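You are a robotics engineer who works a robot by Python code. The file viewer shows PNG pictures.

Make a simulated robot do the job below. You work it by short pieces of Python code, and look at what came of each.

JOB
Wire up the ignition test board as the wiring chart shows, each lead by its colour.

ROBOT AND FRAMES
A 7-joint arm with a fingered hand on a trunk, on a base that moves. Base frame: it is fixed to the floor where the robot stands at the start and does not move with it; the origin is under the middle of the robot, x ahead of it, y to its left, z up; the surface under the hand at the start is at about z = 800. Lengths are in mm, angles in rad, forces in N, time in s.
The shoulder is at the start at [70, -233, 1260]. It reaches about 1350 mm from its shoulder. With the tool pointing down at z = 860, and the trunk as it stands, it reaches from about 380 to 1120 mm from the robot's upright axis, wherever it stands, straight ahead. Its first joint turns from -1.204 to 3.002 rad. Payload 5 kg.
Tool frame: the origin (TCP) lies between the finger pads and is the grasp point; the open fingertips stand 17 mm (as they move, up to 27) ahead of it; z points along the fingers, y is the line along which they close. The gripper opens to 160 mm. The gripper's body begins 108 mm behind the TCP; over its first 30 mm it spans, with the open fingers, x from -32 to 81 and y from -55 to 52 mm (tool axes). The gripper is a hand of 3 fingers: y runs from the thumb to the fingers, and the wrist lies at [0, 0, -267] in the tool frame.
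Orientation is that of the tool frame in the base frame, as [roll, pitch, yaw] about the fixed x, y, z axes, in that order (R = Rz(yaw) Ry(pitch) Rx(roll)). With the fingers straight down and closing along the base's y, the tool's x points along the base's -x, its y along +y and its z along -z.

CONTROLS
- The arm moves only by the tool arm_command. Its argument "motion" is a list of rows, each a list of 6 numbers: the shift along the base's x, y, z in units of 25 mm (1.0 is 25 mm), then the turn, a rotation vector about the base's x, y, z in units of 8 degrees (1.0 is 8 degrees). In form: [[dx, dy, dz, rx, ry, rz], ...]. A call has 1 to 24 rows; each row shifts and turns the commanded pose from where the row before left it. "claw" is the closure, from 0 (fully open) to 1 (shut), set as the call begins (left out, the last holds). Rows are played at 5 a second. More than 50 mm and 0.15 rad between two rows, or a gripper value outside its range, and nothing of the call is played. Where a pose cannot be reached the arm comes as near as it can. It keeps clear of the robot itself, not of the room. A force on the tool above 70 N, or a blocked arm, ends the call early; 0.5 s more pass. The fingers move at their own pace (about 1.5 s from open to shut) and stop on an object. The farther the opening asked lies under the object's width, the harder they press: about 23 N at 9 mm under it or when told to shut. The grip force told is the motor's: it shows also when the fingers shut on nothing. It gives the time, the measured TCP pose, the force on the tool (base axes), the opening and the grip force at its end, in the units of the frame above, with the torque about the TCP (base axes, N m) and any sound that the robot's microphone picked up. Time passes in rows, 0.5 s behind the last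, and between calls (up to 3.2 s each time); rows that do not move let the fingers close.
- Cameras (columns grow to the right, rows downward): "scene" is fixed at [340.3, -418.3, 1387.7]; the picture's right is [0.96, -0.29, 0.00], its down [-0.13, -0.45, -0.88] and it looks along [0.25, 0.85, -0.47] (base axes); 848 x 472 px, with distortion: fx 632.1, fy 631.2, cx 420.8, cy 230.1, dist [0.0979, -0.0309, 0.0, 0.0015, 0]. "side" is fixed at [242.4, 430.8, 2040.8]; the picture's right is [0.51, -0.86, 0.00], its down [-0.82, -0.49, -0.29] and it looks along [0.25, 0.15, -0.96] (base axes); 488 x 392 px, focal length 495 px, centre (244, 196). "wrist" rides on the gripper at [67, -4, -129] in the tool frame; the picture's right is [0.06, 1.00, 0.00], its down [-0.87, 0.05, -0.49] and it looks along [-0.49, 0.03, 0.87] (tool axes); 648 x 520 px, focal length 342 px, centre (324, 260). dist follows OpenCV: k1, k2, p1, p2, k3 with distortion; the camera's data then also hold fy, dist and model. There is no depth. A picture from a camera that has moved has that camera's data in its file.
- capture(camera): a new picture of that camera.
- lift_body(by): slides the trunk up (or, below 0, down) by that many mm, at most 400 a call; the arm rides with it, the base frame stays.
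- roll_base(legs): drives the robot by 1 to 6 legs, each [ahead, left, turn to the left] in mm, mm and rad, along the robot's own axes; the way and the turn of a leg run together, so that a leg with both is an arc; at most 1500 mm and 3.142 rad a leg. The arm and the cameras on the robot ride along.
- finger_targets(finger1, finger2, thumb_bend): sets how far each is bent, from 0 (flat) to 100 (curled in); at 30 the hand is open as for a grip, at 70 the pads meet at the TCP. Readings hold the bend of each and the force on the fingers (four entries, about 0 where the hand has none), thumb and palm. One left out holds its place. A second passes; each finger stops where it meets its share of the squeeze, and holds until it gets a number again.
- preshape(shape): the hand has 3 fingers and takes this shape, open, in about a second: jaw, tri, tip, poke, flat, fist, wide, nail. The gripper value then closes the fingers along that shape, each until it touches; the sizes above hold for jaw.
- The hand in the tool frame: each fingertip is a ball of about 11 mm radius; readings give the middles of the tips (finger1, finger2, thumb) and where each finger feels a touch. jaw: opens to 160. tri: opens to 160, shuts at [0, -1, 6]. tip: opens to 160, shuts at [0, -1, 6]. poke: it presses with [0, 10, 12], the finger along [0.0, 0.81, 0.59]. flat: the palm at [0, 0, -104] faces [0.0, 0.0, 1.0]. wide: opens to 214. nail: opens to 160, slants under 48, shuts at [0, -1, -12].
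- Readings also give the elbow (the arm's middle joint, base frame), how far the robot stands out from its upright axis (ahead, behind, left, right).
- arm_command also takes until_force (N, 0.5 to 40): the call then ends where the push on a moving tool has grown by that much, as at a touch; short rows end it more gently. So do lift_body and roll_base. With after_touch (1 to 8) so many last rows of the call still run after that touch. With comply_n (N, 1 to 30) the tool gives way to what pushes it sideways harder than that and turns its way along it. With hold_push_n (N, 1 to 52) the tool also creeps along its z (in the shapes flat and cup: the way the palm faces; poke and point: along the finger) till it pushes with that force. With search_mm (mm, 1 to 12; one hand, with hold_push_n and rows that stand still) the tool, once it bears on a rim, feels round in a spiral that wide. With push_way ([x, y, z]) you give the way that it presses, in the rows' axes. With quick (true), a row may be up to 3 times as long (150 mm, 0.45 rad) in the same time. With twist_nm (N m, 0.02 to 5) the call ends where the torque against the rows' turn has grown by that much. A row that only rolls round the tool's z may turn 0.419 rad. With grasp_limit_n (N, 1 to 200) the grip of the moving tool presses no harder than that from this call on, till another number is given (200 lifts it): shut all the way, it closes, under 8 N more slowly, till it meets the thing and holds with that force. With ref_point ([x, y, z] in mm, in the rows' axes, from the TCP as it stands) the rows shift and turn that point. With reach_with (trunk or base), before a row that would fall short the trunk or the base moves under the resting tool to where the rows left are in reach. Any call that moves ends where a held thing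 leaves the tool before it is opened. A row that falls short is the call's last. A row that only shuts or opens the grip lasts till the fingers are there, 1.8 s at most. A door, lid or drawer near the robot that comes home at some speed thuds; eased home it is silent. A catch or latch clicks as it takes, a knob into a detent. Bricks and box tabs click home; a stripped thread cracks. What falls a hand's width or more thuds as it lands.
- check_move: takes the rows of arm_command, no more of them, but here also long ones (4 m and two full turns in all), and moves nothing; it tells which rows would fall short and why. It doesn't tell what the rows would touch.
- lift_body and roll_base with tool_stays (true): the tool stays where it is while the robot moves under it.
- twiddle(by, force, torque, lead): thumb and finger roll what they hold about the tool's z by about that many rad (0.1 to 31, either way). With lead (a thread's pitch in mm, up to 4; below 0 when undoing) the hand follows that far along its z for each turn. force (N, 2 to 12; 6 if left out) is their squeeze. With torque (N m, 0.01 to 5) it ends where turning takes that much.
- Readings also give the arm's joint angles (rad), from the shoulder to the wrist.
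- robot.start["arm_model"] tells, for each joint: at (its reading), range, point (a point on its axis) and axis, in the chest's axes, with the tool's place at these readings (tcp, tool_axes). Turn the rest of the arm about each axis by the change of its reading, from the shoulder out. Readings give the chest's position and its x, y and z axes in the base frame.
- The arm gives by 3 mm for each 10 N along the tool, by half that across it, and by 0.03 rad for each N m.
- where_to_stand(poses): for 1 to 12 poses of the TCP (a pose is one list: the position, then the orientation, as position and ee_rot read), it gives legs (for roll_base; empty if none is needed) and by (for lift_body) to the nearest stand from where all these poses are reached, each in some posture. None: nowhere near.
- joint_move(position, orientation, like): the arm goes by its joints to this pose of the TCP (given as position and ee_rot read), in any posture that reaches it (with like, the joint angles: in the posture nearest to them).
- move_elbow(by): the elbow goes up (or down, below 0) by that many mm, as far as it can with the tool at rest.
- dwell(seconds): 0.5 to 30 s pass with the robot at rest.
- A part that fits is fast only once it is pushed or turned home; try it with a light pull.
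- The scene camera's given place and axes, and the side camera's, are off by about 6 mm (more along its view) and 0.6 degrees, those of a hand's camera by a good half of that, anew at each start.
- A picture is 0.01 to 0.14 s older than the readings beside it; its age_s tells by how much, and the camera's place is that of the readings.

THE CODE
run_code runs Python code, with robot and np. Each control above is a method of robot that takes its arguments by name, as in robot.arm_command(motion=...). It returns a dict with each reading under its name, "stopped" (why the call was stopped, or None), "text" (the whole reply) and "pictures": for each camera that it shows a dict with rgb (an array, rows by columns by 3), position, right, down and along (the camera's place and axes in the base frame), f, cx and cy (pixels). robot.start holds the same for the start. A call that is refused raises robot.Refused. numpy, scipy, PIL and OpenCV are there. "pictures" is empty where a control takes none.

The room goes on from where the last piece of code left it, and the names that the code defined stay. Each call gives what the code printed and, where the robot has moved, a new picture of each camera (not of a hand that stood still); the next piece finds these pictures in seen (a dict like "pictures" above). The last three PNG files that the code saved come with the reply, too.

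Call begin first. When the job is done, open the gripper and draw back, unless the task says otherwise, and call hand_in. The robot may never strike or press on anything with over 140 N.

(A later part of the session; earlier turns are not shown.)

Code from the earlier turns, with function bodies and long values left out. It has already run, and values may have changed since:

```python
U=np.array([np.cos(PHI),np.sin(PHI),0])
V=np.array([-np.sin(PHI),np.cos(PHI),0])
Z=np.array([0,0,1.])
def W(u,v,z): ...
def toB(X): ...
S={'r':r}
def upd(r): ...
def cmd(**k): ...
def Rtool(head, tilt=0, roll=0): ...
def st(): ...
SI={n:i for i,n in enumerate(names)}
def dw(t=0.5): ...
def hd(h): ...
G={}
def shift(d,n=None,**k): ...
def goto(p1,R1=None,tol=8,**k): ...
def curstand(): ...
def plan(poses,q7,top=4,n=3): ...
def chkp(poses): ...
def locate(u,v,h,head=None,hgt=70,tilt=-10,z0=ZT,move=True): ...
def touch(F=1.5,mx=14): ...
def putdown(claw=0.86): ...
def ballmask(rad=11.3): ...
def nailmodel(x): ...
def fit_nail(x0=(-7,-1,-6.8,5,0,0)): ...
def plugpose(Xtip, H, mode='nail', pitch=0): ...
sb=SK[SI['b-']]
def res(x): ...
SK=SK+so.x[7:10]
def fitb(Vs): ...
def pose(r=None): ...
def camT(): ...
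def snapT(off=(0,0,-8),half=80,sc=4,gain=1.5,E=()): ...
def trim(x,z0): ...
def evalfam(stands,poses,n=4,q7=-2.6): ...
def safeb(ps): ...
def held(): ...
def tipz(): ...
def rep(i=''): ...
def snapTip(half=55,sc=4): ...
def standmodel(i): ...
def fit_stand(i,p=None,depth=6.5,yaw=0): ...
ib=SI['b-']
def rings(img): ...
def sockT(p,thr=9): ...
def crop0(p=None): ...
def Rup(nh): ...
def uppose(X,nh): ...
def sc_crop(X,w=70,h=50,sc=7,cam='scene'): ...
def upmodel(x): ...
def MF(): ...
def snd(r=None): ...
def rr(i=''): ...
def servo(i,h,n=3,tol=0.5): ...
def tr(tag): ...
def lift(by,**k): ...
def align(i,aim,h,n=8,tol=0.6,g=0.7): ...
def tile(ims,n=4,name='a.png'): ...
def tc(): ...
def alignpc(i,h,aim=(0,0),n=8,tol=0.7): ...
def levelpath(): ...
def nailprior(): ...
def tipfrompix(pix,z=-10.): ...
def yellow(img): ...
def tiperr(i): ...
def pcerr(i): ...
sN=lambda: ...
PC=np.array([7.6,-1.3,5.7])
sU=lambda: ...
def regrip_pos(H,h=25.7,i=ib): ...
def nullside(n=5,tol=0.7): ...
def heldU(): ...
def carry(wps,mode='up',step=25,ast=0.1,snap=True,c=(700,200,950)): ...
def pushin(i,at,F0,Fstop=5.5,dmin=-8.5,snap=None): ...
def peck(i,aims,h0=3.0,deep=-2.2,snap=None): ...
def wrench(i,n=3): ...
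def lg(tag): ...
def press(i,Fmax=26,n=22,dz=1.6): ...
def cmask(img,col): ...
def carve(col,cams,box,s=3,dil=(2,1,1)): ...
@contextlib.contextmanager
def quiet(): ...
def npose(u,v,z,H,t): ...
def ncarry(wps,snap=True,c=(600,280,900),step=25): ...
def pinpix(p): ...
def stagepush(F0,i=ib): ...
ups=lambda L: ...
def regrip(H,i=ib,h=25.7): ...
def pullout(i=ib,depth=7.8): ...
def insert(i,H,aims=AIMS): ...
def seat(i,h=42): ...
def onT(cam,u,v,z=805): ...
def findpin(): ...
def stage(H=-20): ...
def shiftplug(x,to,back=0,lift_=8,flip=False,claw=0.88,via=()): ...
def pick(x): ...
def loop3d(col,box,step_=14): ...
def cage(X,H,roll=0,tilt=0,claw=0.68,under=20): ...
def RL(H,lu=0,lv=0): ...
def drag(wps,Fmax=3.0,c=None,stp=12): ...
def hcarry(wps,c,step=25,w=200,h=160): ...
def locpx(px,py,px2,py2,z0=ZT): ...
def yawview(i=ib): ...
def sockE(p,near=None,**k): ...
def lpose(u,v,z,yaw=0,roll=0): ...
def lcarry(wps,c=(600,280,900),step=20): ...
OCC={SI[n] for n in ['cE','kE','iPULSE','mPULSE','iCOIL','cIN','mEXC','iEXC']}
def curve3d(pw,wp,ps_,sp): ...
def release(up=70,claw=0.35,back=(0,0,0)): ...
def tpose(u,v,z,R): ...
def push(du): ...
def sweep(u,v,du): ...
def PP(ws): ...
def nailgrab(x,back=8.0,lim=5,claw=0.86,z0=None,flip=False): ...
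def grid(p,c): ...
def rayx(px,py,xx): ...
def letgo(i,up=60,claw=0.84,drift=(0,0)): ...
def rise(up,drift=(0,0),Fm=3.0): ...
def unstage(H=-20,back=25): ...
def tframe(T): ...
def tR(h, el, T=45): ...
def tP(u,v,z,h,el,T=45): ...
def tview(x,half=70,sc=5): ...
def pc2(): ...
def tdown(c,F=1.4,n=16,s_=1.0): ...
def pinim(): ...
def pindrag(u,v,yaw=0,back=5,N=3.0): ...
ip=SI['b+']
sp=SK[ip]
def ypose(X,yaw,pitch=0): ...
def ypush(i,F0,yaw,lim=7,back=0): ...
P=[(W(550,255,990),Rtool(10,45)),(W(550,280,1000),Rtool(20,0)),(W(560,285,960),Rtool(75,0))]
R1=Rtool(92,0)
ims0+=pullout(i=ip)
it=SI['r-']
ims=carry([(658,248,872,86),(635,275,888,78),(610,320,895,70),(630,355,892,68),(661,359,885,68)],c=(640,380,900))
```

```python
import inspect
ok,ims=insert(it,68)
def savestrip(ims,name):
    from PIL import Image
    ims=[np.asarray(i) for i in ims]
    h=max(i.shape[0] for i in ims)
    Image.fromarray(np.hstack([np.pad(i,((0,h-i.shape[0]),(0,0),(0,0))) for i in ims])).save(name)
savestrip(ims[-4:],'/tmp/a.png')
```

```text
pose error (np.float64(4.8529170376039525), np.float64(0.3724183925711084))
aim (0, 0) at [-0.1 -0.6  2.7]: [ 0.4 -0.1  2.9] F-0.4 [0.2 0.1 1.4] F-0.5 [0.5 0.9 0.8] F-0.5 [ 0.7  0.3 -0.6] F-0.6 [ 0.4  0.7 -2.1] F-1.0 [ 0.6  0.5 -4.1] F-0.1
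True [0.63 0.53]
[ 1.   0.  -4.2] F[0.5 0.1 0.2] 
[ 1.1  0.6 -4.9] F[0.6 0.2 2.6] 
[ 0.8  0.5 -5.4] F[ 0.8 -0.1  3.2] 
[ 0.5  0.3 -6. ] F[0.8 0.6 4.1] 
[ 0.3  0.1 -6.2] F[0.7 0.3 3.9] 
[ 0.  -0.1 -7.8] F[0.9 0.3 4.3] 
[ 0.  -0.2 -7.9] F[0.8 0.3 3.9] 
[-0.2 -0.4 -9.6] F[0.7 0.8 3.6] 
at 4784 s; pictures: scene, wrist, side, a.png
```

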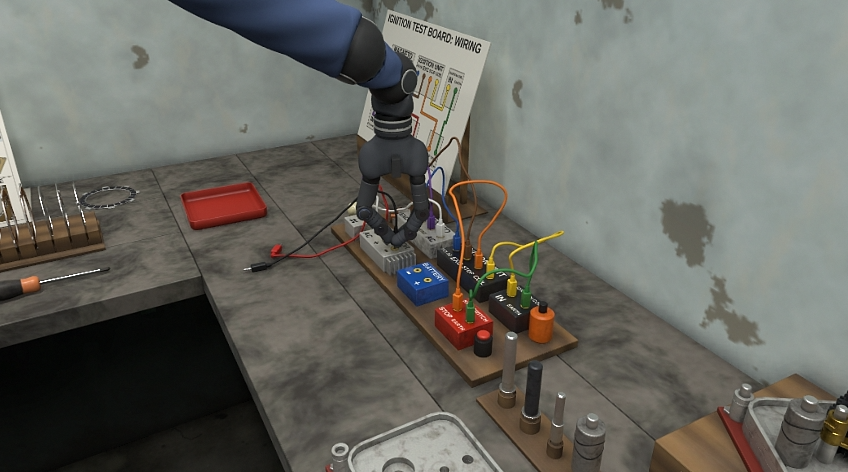

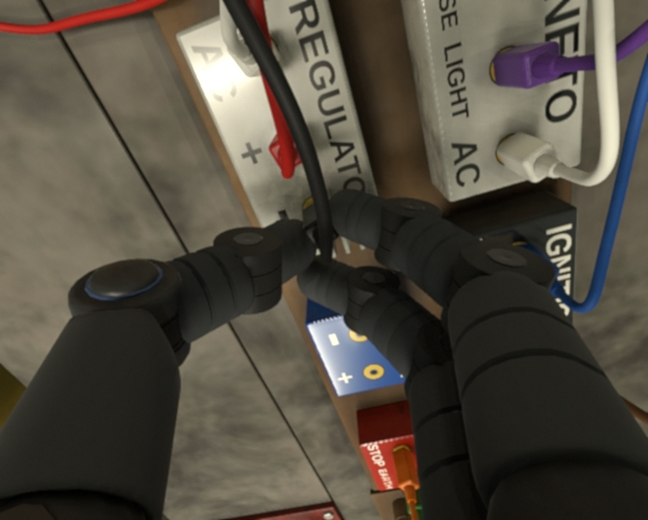

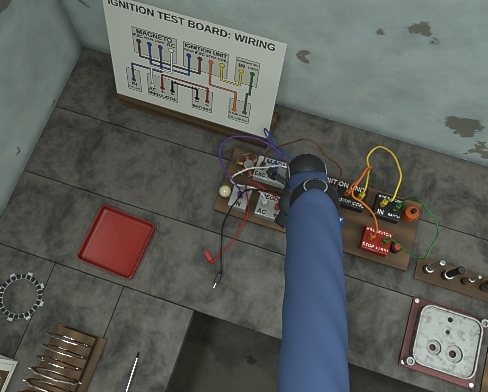

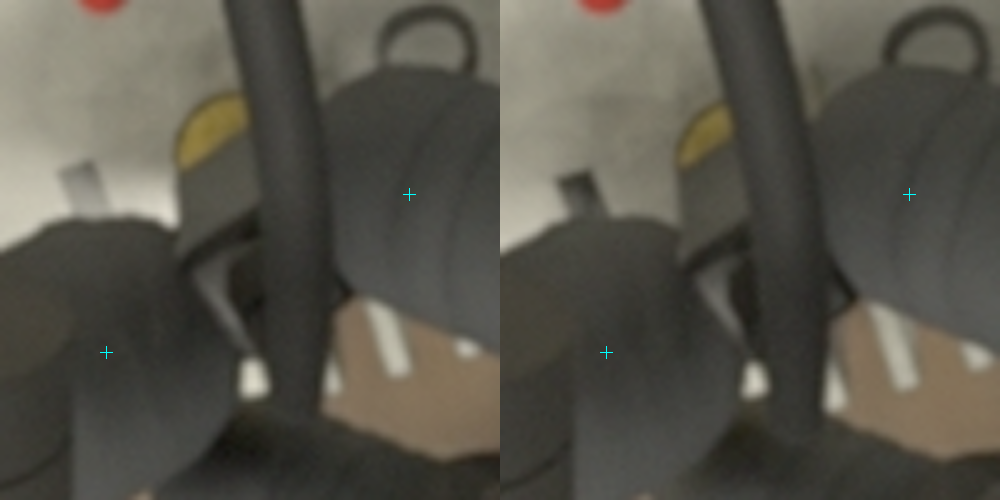

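```python
S['freeze']=S['e'].copy(); got,ims=seat(it); print(got)
savestrip(ims,'/tmp/a.png')
```

```text
shut [70.0, 72.0, 70.0] [[14.2, 10.1, 7.2], [-14.8, 6.2, 4.9], [0.5, -6.8, 5.3]] [6.0, 0.0, 0.0, 0.0, 6.7, 0.0] 0.0 10.4
0 [-2.  -0.9 41.7] [ 0.8 -0.2  3.8] [ 1. -4. 22.] 6.9 7.3  []
1 [-1.  -1.9 40.1] [ 0.3 -0.   5.5] [ -4. -38. -17.] 7.4 8.0  []
2 [-2.1 -0.8 39.1] [ 1.1 -0.7  7.9] [ 63. -19.  46.] 8.8 8.4  []
3 [-1.5 -1.5 38.5] [ 1.  -0.1  8. ] [ 23. -40.  24.] 9.3 8.5  []
4 [-1.4 -1.4 39.2] [1.3 0.2 9.3] [  2. -15.  12.] 9.9 8.8  []
5 [-2.9 -1.1 34.8] [ 1.4 -0.3  7.4] [ 47. -13. -27.] 9.9 8.5  ['heard: snap']
True
at 4801 s; pictures: scene, wrist, side, a.png
```

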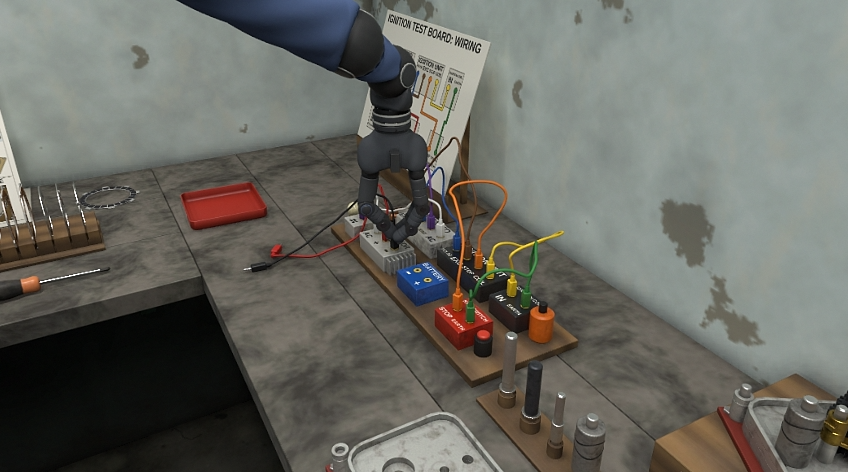

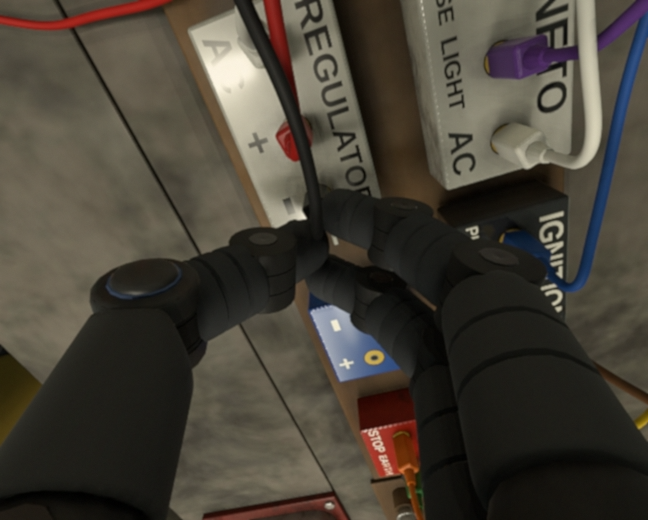

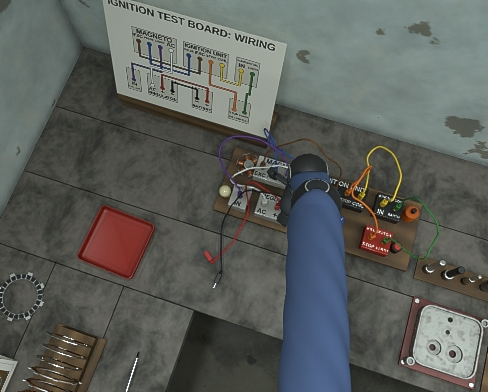

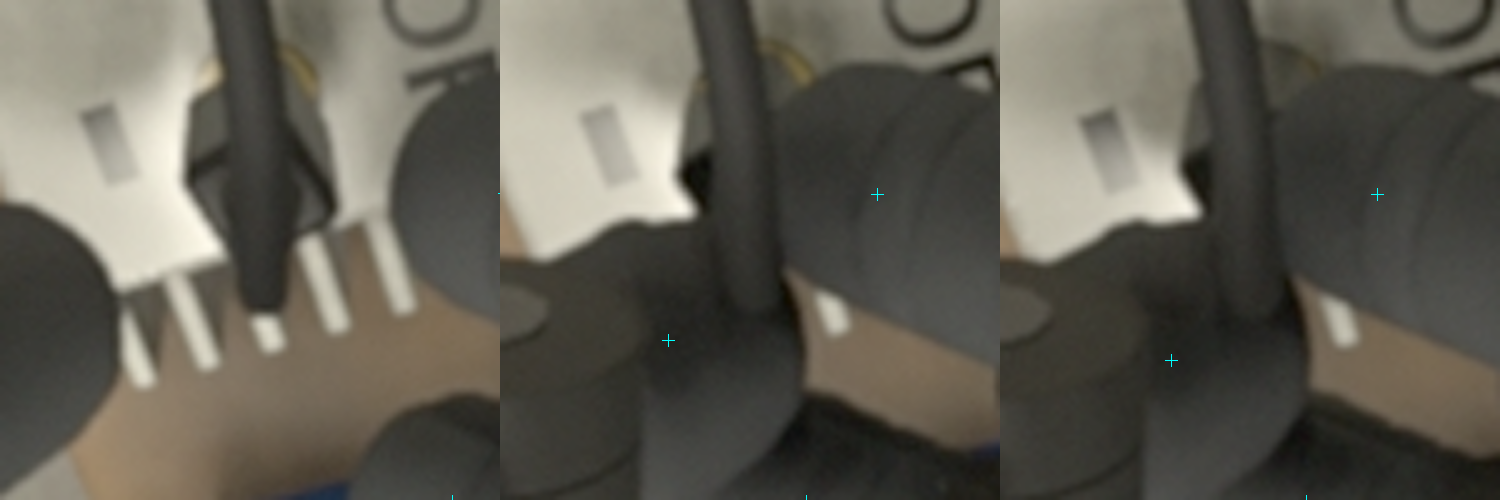

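```python
r=letgo(it,54,drift=(-5,-25)); OCC.add(it); S['freeze']=None; print(r, toB(pose()[0]))
```

```text
last [-2.6 -2.5 32.9] [ 1.7 -0.2 10.1] []
off [653. 326. 949.] [-0.2 -0.1 -0. ]
True [652.91 326.12 949.3 ]
at 4811 s; pictures: scene, wrist, side
```

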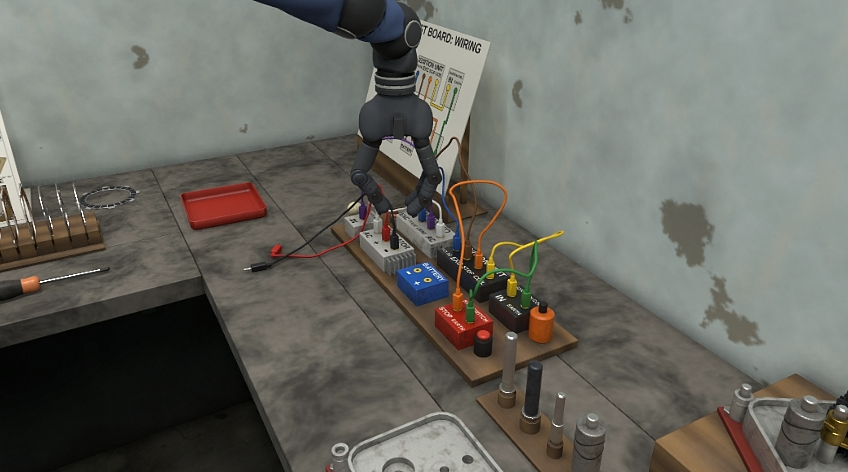

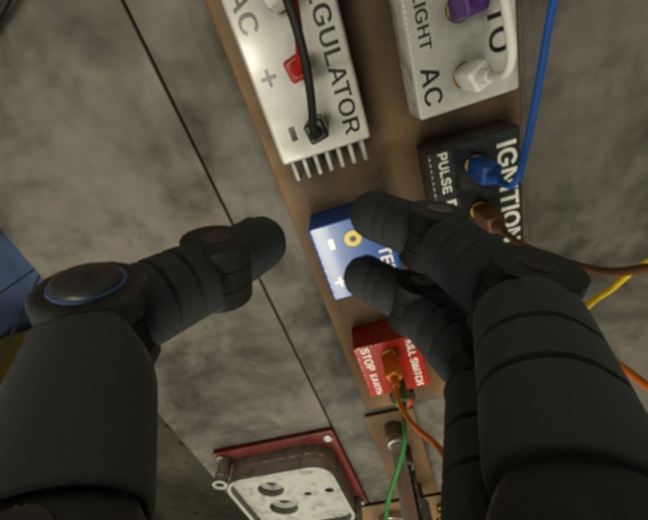

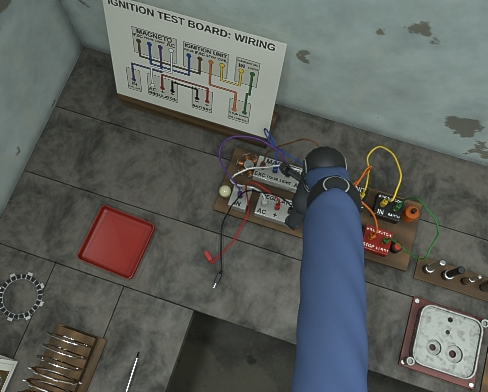

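```python
goto(W(560,330,975),Rtool(55,0))
goto(W(480,380,960),Rtool(10,0))
x,im=locate(455,475,172,hgt=60)
savestrip([im],'/tmp/a.png')
```

```text
pose error (np.float64(4.155664540828204), np.float64(0.49435291900611994))
plug [453.63 481.42 174.02] 0.99 0.1
at 4816 s; pictures: scene, wrist, side, a.png
```

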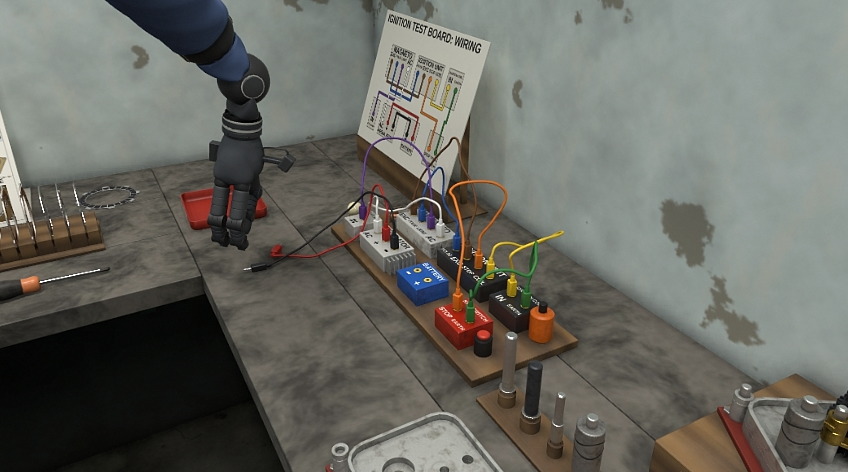

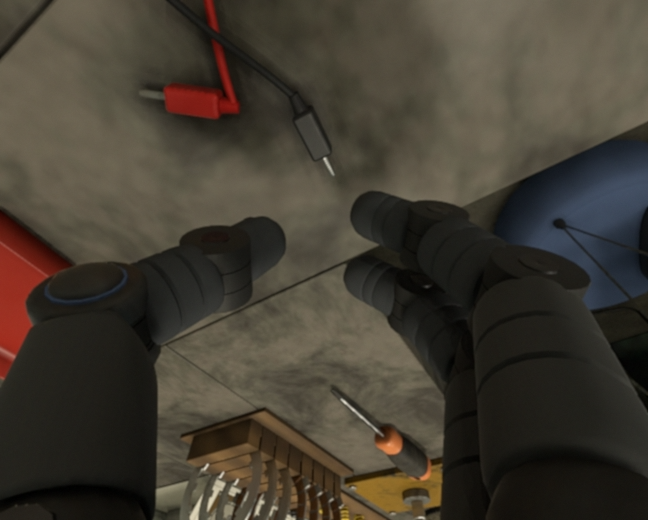

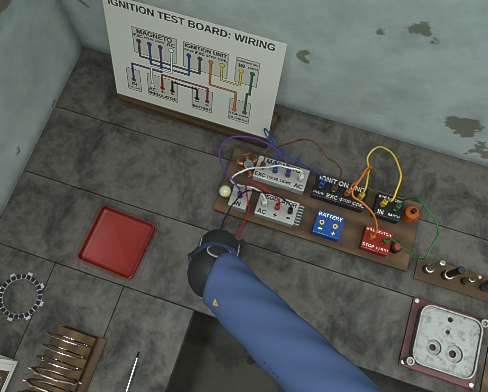

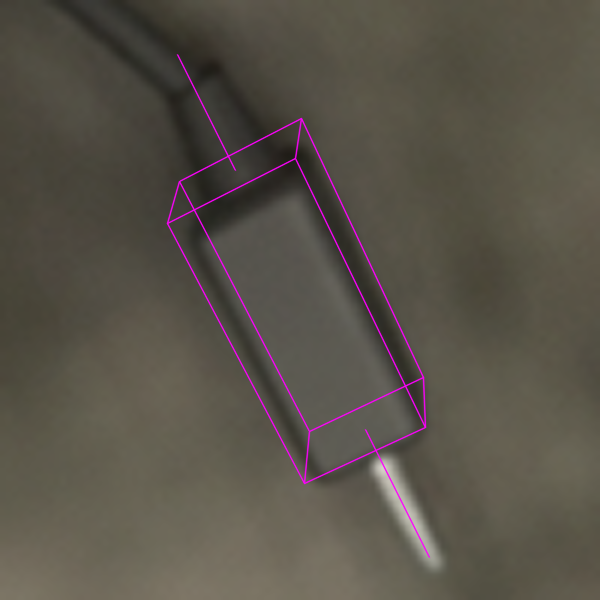

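```python
ims=shiftplug(x,(432,385,200),back=-2,claw=0.88,via=[(442,445,192)])
x,im=locate(432,385,200,hgt=60)
savestrip([im]+ims[-2:],'/tmp/a.png')
```

```text
shifted True
plug [436.28 384.77 209.15] 1.0 0.13
at 4848 s; pictures: scene, wrist, side, a.png
```

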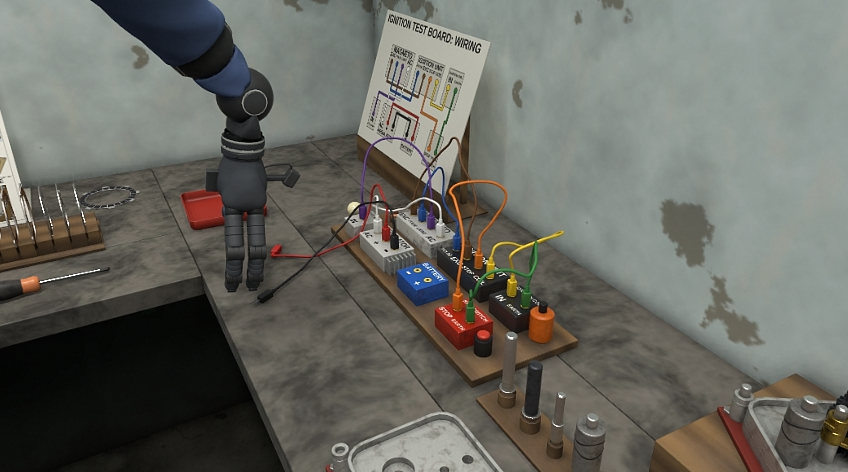

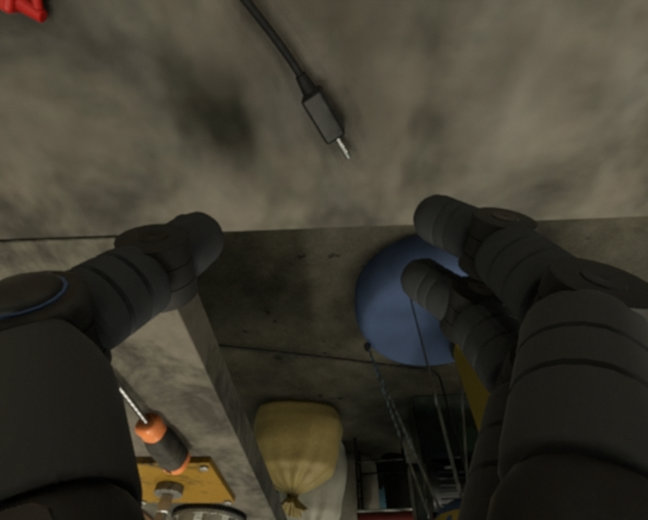

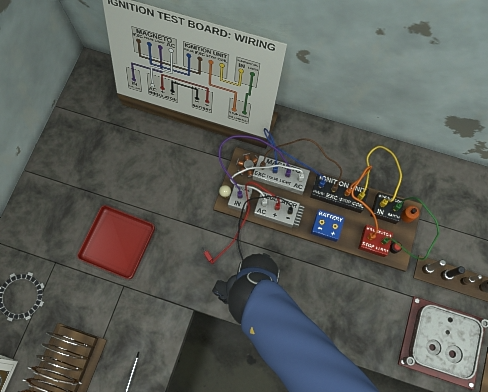

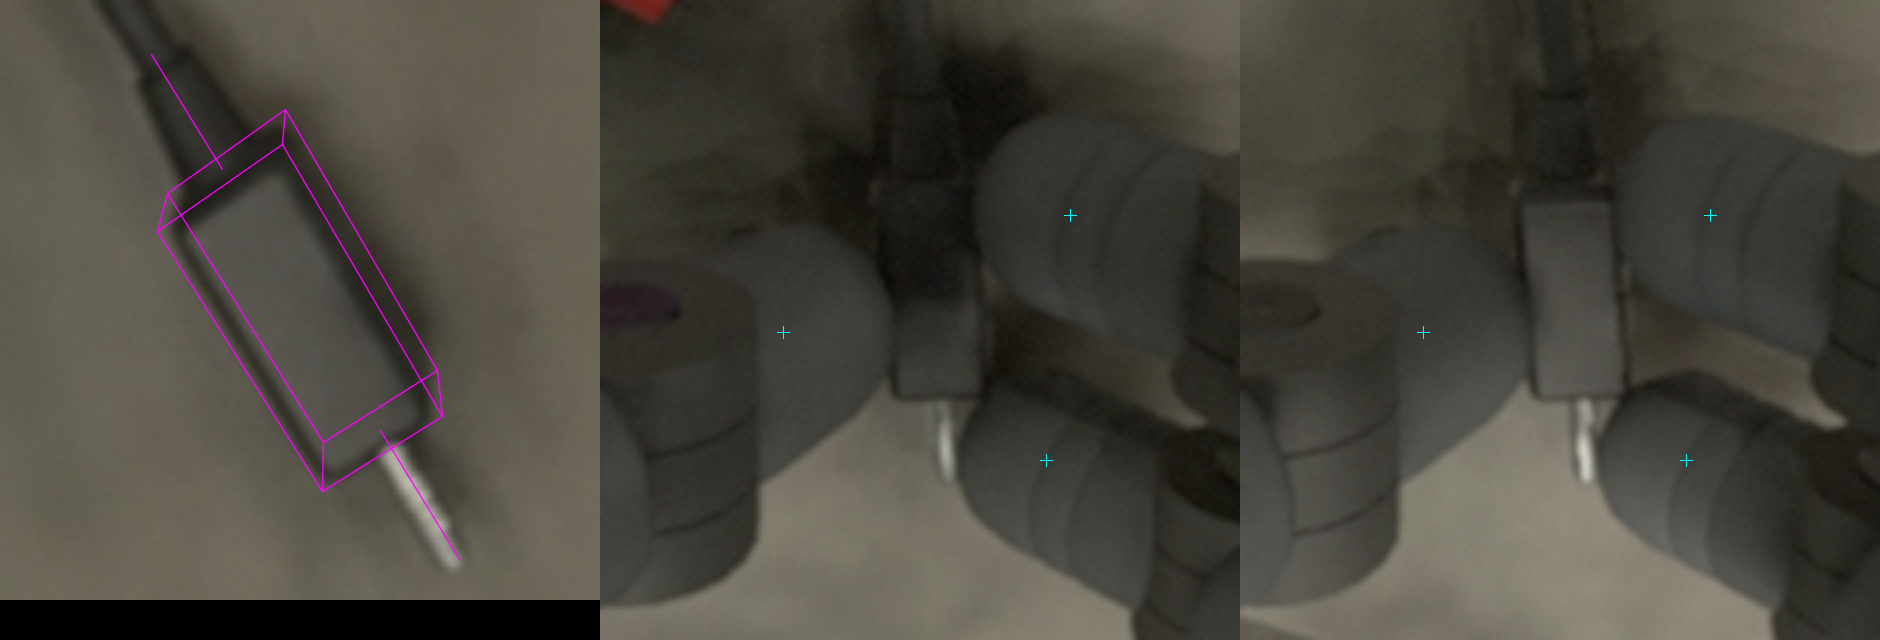

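```python
ims=nailgrab(x); print(held(), G['c']); nailprior()
savestrip(ims,'/tmp/a.png')
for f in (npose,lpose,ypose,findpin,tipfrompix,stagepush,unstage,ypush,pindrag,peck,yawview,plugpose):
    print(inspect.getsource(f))
```

```text
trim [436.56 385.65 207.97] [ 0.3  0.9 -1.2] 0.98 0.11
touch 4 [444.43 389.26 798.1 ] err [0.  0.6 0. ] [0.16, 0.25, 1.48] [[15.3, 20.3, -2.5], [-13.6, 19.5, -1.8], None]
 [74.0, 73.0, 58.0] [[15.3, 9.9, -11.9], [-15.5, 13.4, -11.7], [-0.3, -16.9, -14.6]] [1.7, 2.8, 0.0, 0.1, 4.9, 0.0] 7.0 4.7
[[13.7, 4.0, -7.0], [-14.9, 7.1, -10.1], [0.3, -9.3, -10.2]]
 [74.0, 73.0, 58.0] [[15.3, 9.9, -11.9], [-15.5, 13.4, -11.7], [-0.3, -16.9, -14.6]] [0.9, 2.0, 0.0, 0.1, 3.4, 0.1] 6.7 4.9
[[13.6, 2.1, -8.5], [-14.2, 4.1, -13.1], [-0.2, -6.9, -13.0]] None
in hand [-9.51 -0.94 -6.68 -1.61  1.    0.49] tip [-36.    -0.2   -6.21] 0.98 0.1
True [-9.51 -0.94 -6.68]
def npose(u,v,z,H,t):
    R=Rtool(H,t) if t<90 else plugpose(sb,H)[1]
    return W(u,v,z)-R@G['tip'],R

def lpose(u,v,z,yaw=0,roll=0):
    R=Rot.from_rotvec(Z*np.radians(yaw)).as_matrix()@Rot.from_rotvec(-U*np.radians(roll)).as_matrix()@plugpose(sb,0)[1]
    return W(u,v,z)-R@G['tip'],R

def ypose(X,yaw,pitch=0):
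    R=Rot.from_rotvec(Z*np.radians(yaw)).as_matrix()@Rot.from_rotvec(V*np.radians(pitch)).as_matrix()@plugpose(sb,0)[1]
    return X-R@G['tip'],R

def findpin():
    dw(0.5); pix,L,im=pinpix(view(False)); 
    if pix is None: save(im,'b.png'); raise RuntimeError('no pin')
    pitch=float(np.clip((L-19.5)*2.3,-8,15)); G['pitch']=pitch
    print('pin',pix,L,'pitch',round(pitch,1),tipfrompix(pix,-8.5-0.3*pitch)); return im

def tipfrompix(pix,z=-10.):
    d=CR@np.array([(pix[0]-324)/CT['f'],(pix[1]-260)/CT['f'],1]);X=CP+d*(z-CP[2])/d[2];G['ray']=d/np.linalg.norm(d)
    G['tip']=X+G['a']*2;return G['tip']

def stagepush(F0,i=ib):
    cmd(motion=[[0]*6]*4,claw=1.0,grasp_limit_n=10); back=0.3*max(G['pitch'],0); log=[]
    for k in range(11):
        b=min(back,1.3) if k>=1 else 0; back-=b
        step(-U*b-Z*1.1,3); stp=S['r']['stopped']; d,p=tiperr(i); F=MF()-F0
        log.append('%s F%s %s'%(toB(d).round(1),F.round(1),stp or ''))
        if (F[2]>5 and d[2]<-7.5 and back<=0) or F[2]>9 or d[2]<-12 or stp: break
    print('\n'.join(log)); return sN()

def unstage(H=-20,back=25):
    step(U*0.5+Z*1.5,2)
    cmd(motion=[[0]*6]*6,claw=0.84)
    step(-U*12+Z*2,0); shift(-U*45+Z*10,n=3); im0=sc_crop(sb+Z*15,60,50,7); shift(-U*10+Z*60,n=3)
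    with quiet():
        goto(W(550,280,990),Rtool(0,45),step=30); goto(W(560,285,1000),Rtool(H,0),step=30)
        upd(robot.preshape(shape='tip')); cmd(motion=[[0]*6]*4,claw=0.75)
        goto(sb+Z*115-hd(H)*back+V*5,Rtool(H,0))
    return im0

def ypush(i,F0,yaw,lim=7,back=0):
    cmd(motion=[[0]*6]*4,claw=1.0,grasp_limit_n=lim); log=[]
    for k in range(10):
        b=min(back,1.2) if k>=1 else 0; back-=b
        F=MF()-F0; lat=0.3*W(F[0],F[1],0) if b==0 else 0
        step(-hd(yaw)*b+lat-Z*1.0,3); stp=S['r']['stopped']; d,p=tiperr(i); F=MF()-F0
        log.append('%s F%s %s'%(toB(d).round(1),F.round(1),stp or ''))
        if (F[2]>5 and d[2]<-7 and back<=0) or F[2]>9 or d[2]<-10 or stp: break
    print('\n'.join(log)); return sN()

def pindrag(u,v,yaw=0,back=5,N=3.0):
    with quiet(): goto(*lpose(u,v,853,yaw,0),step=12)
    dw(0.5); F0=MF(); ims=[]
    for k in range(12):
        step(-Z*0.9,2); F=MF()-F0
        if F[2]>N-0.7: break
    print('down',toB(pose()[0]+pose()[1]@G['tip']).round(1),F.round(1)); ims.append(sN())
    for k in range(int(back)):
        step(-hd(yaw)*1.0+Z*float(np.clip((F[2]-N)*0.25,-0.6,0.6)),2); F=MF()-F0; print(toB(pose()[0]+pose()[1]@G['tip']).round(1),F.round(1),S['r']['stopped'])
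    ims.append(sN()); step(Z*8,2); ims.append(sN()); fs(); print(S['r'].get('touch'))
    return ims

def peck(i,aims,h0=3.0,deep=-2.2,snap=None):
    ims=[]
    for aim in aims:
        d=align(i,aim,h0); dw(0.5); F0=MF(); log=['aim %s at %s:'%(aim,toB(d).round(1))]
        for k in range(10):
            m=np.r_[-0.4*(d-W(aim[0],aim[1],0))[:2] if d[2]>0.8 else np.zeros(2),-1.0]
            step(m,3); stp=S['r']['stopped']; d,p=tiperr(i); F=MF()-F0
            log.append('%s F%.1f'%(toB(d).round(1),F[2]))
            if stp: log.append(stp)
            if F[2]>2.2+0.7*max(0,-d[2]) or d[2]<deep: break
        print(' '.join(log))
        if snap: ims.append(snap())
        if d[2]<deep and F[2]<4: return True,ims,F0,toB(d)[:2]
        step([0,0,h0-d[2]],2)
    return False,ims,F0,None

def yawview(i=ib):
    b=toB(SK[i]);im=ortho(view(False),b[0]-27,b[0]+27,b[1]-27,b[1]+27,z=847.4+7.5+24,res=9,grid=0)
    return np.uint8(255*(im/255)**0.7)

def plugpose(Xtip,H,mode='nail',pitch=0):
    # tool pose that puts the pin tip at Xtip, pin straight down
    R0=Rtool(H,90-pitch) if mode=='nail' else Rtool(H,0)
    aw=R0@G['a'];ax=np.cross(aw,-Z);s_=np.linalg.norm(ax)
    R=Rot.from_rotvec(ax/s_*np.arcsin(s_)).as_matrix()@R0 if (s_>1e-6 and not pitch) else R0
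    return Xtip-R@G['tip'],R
at 4867 s; pictures: scene, wrist, side, a.png
```

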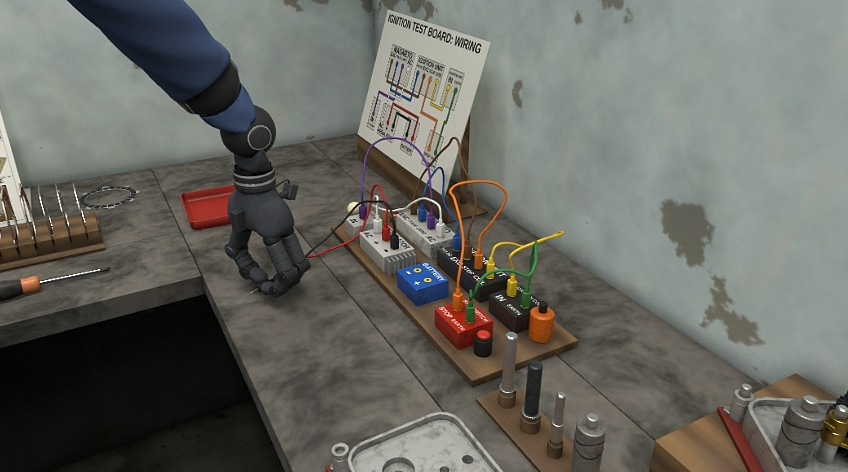

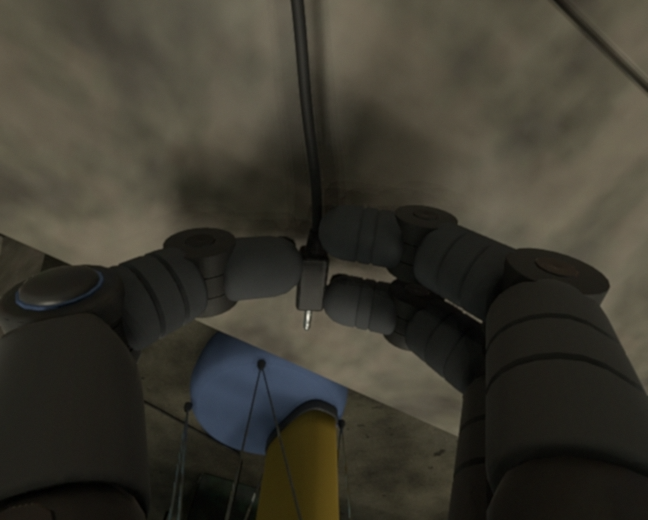

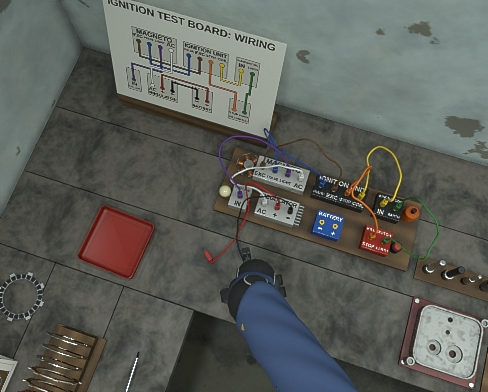

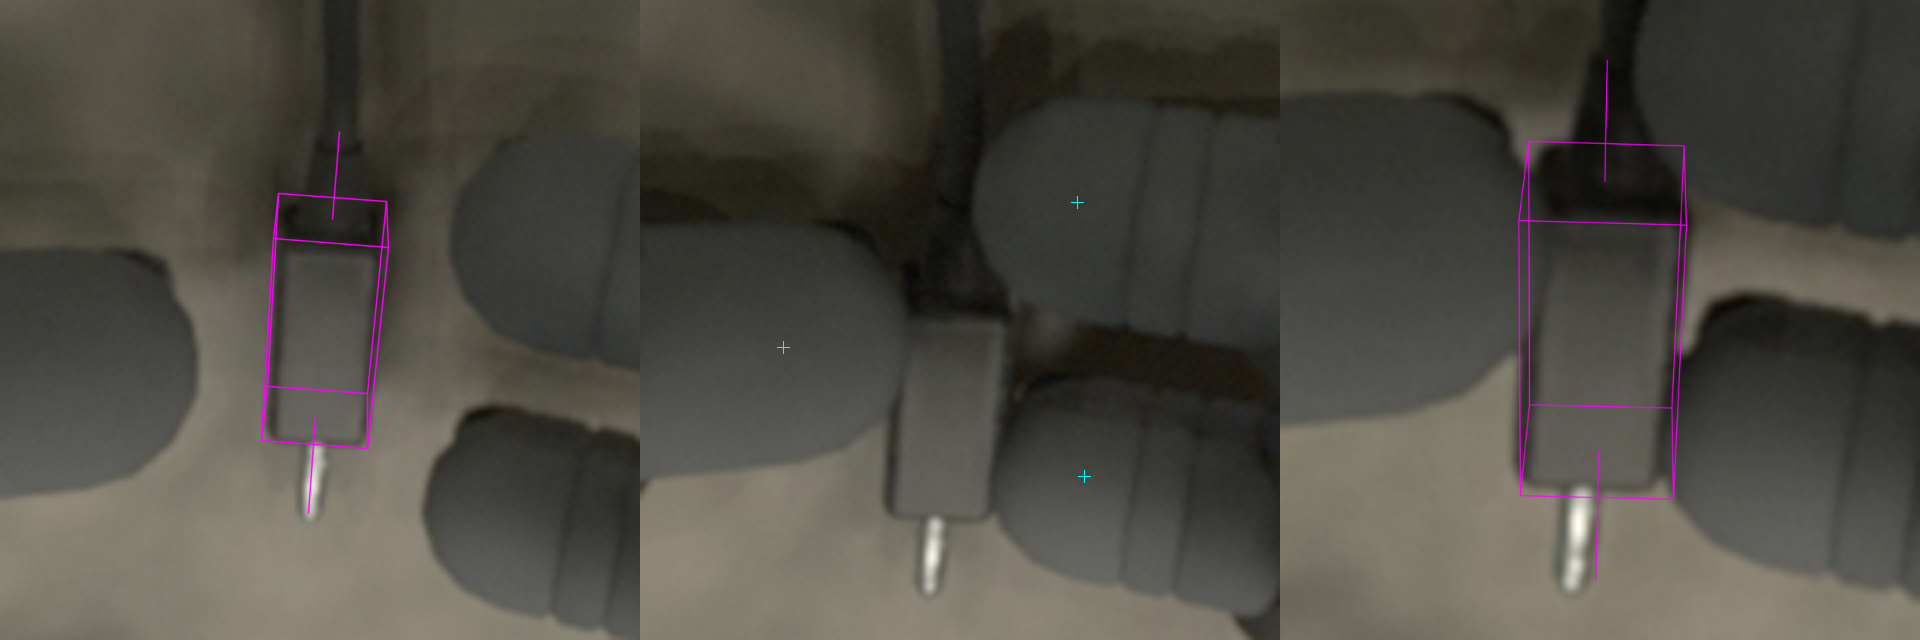

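```python
ims=ncarry([(425,350,880,15,10),(440,295,930,5,35),(455,255,950,5,62)])
savestrip(ims,'/tmp/a.png')
```

```text
at 4872 s; pictures: scene, wrist, side, a.png
```

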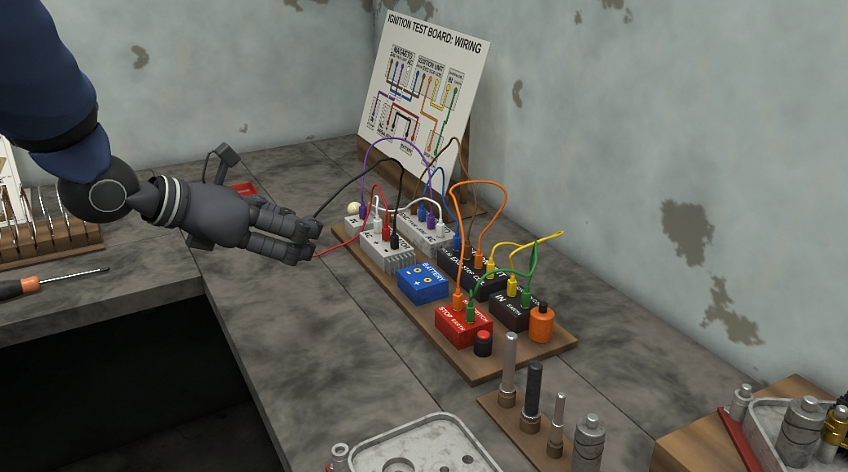

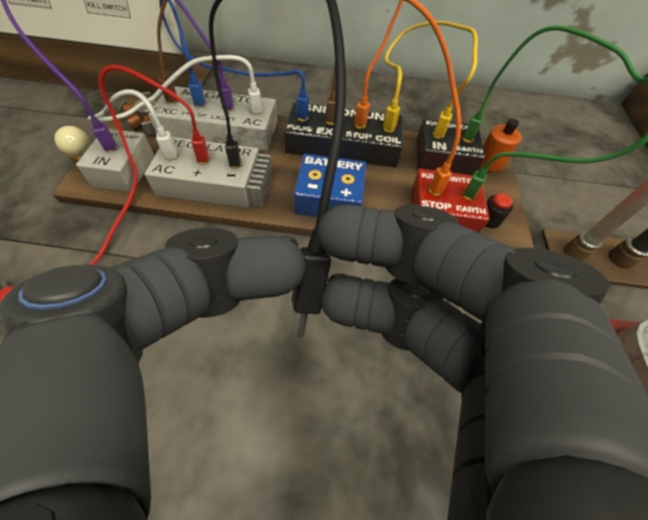

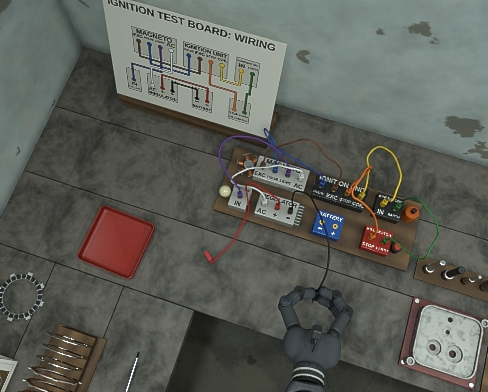

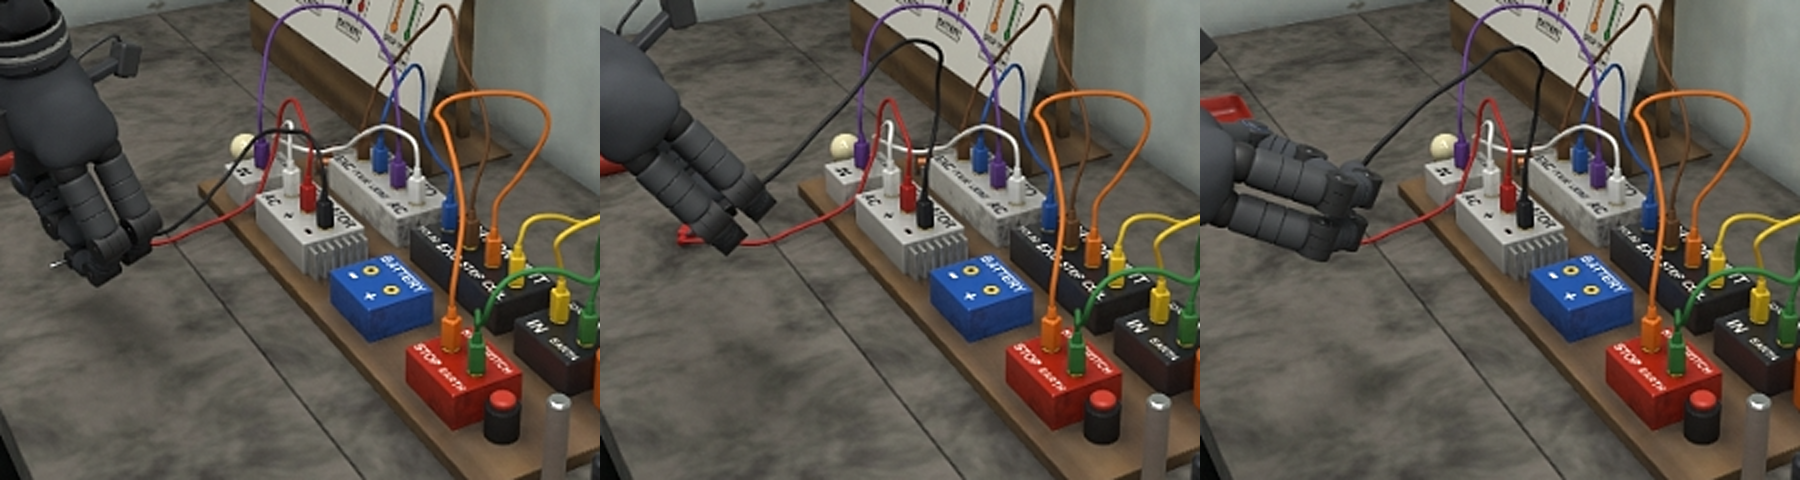

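```python
ims=ncarry([(520,255,935,5,72),(580,262,905,8,78)])
ims+=lcarry([(615,265,880,10,4)])
savestrip([ims[0],ims[1],ims[3]],'/tmp/a.png')
```

```text
at 4877 s; pictures: scene, wrist, side, a.png
```

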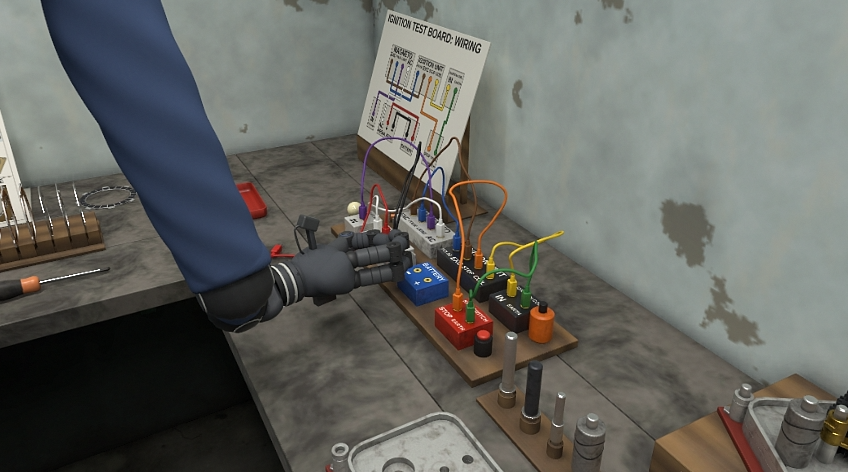

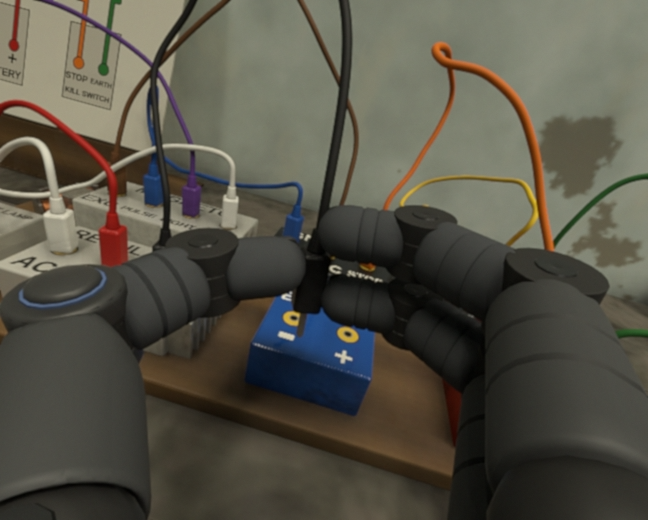

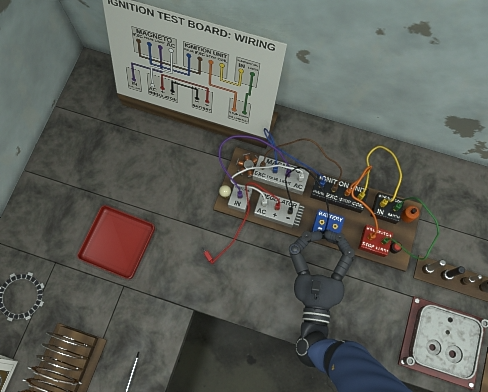

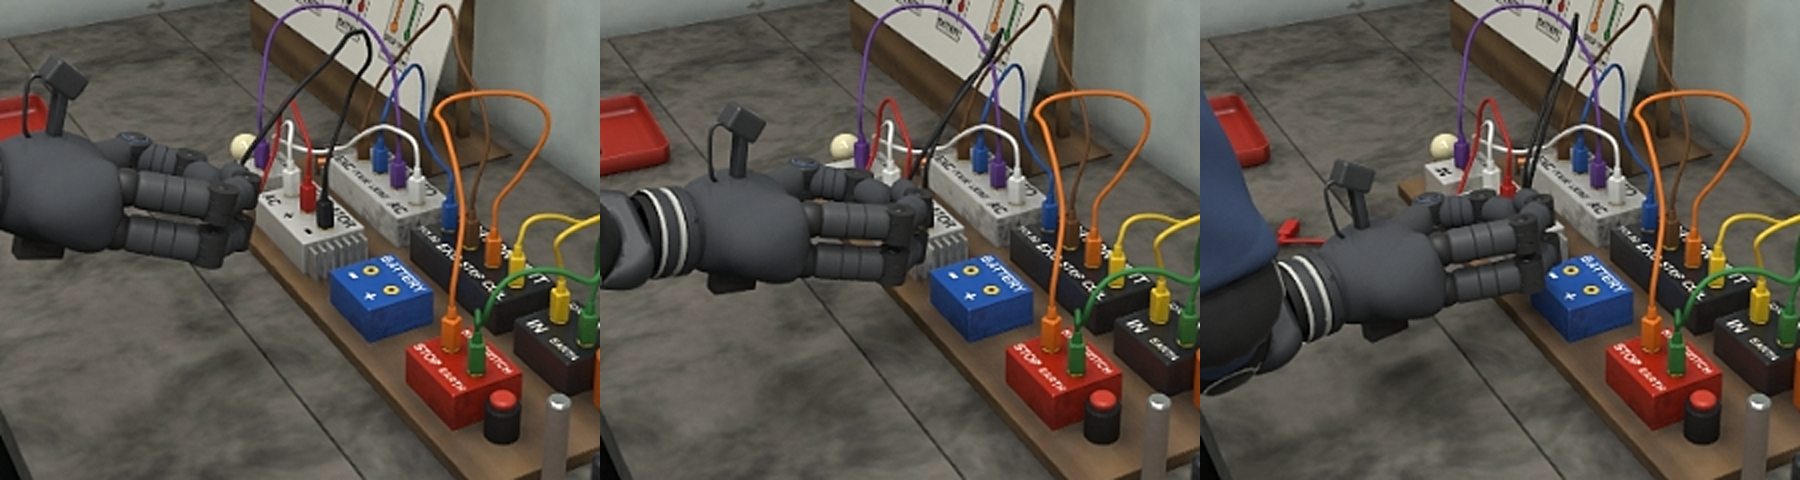

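```python
ims=lcarry([(631,260,859,0,0)])
im=findpin(); savestrip([im,sN()],'/tmp/a.png'); print(G)
```

```text
pin [299.48 334.3 ] 26.5 pitch 15.0 [-36.24  -5.13 -13.  ]
{'T': array([  0. , -14.5,   4.5]), 'Rp': array([[ 0.88,  0.48, -0.03],
       [-0.48,  0.88, -0.05],
       [ 0.  ,  0.06,  1.  ]]), 'c': array([-9.51, -0.94, -6.68]), 'Rpw': array([[-0.18,  0.95,  0.27],
       [ 0.53,  0.32, -0.78],
       [-0.83,  0.  , -0.56]]), 'th': 56, 'x': array([505.99, 209.29, 276.64]), 'gap': 2.5, 'a': array([-1.  , -0.09,  0.  ]), 'n': array([0.03, 1.  , 0.01]), 'tip': array([-36.24,  -5.13, -13.  ]), 'pc': array([ 7.5 , -0.65,  5.4 ]), 'ray': array([-0.67, -0.03,  0.75]), 'pitch': 15.0}
at 4879 s; pictures: scene, wrist, side, a.png
```

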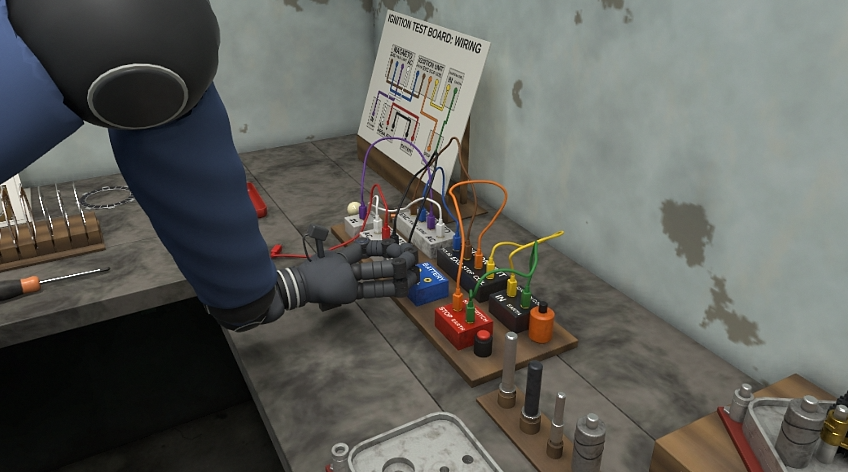

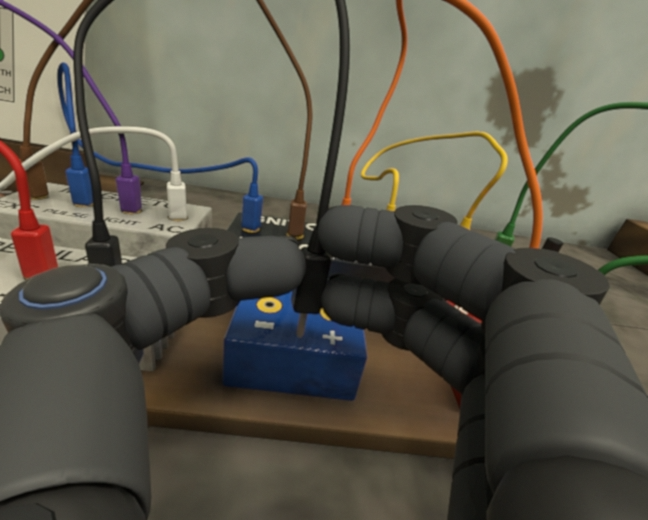

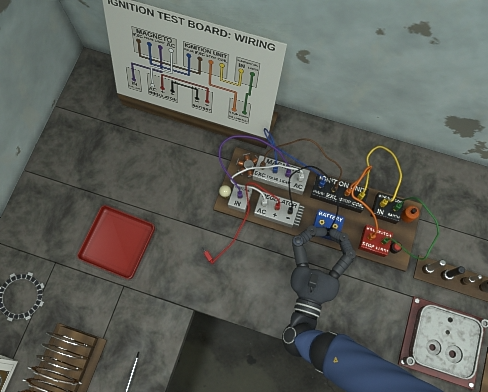

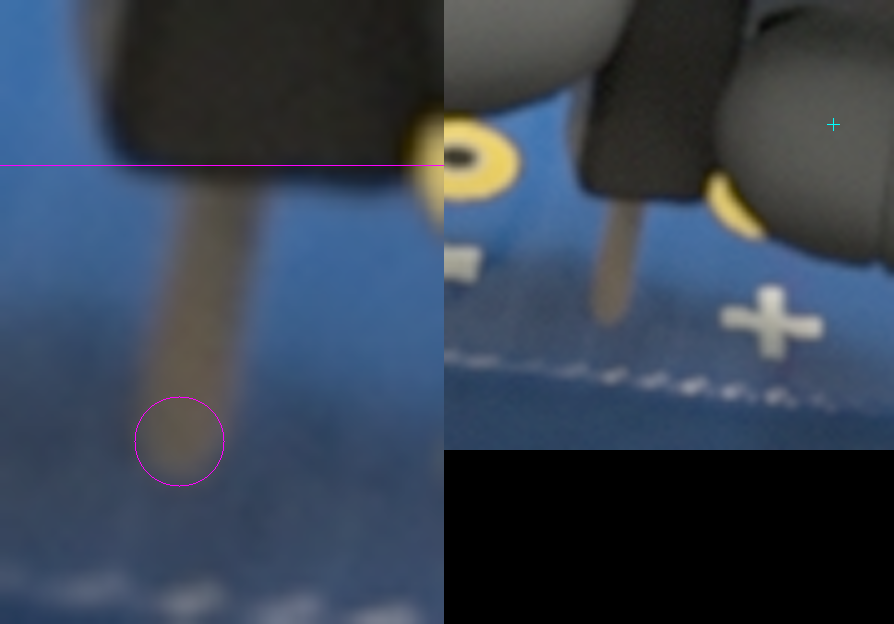

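```python
G['a']=np.array([-np.cos(np.radians(6.5)),-np.sin(np.radians(6.5)),0]); G['pitch']=15
print(tipfrompix((299.5,333.3),-13.3))
P=[ypose(W(640,266,860),11,0),ypose(sb+Z*12-hd(22)*8,22,0),ypose(sb+Z*7,22,0)]
print(chkp(P))
for p_,R_ in P[:2]:
    goto(p_,R_,step=12,ast=0.08); assert held()
dw(0.5); print(MF(), toB(tiperr(ib)[0]), toB(S['e']))
savestrip([sN()],'/tmp/a.png')
```

```text
[-35.41  -5.17 -13.3 ]
True
[-0.26  0.19  0.54] [-6.28 -1.73 11.73] [-0.24 -0.15  0.  ]
at 4882 s; pictures: scene, wrist, side, a.png
```

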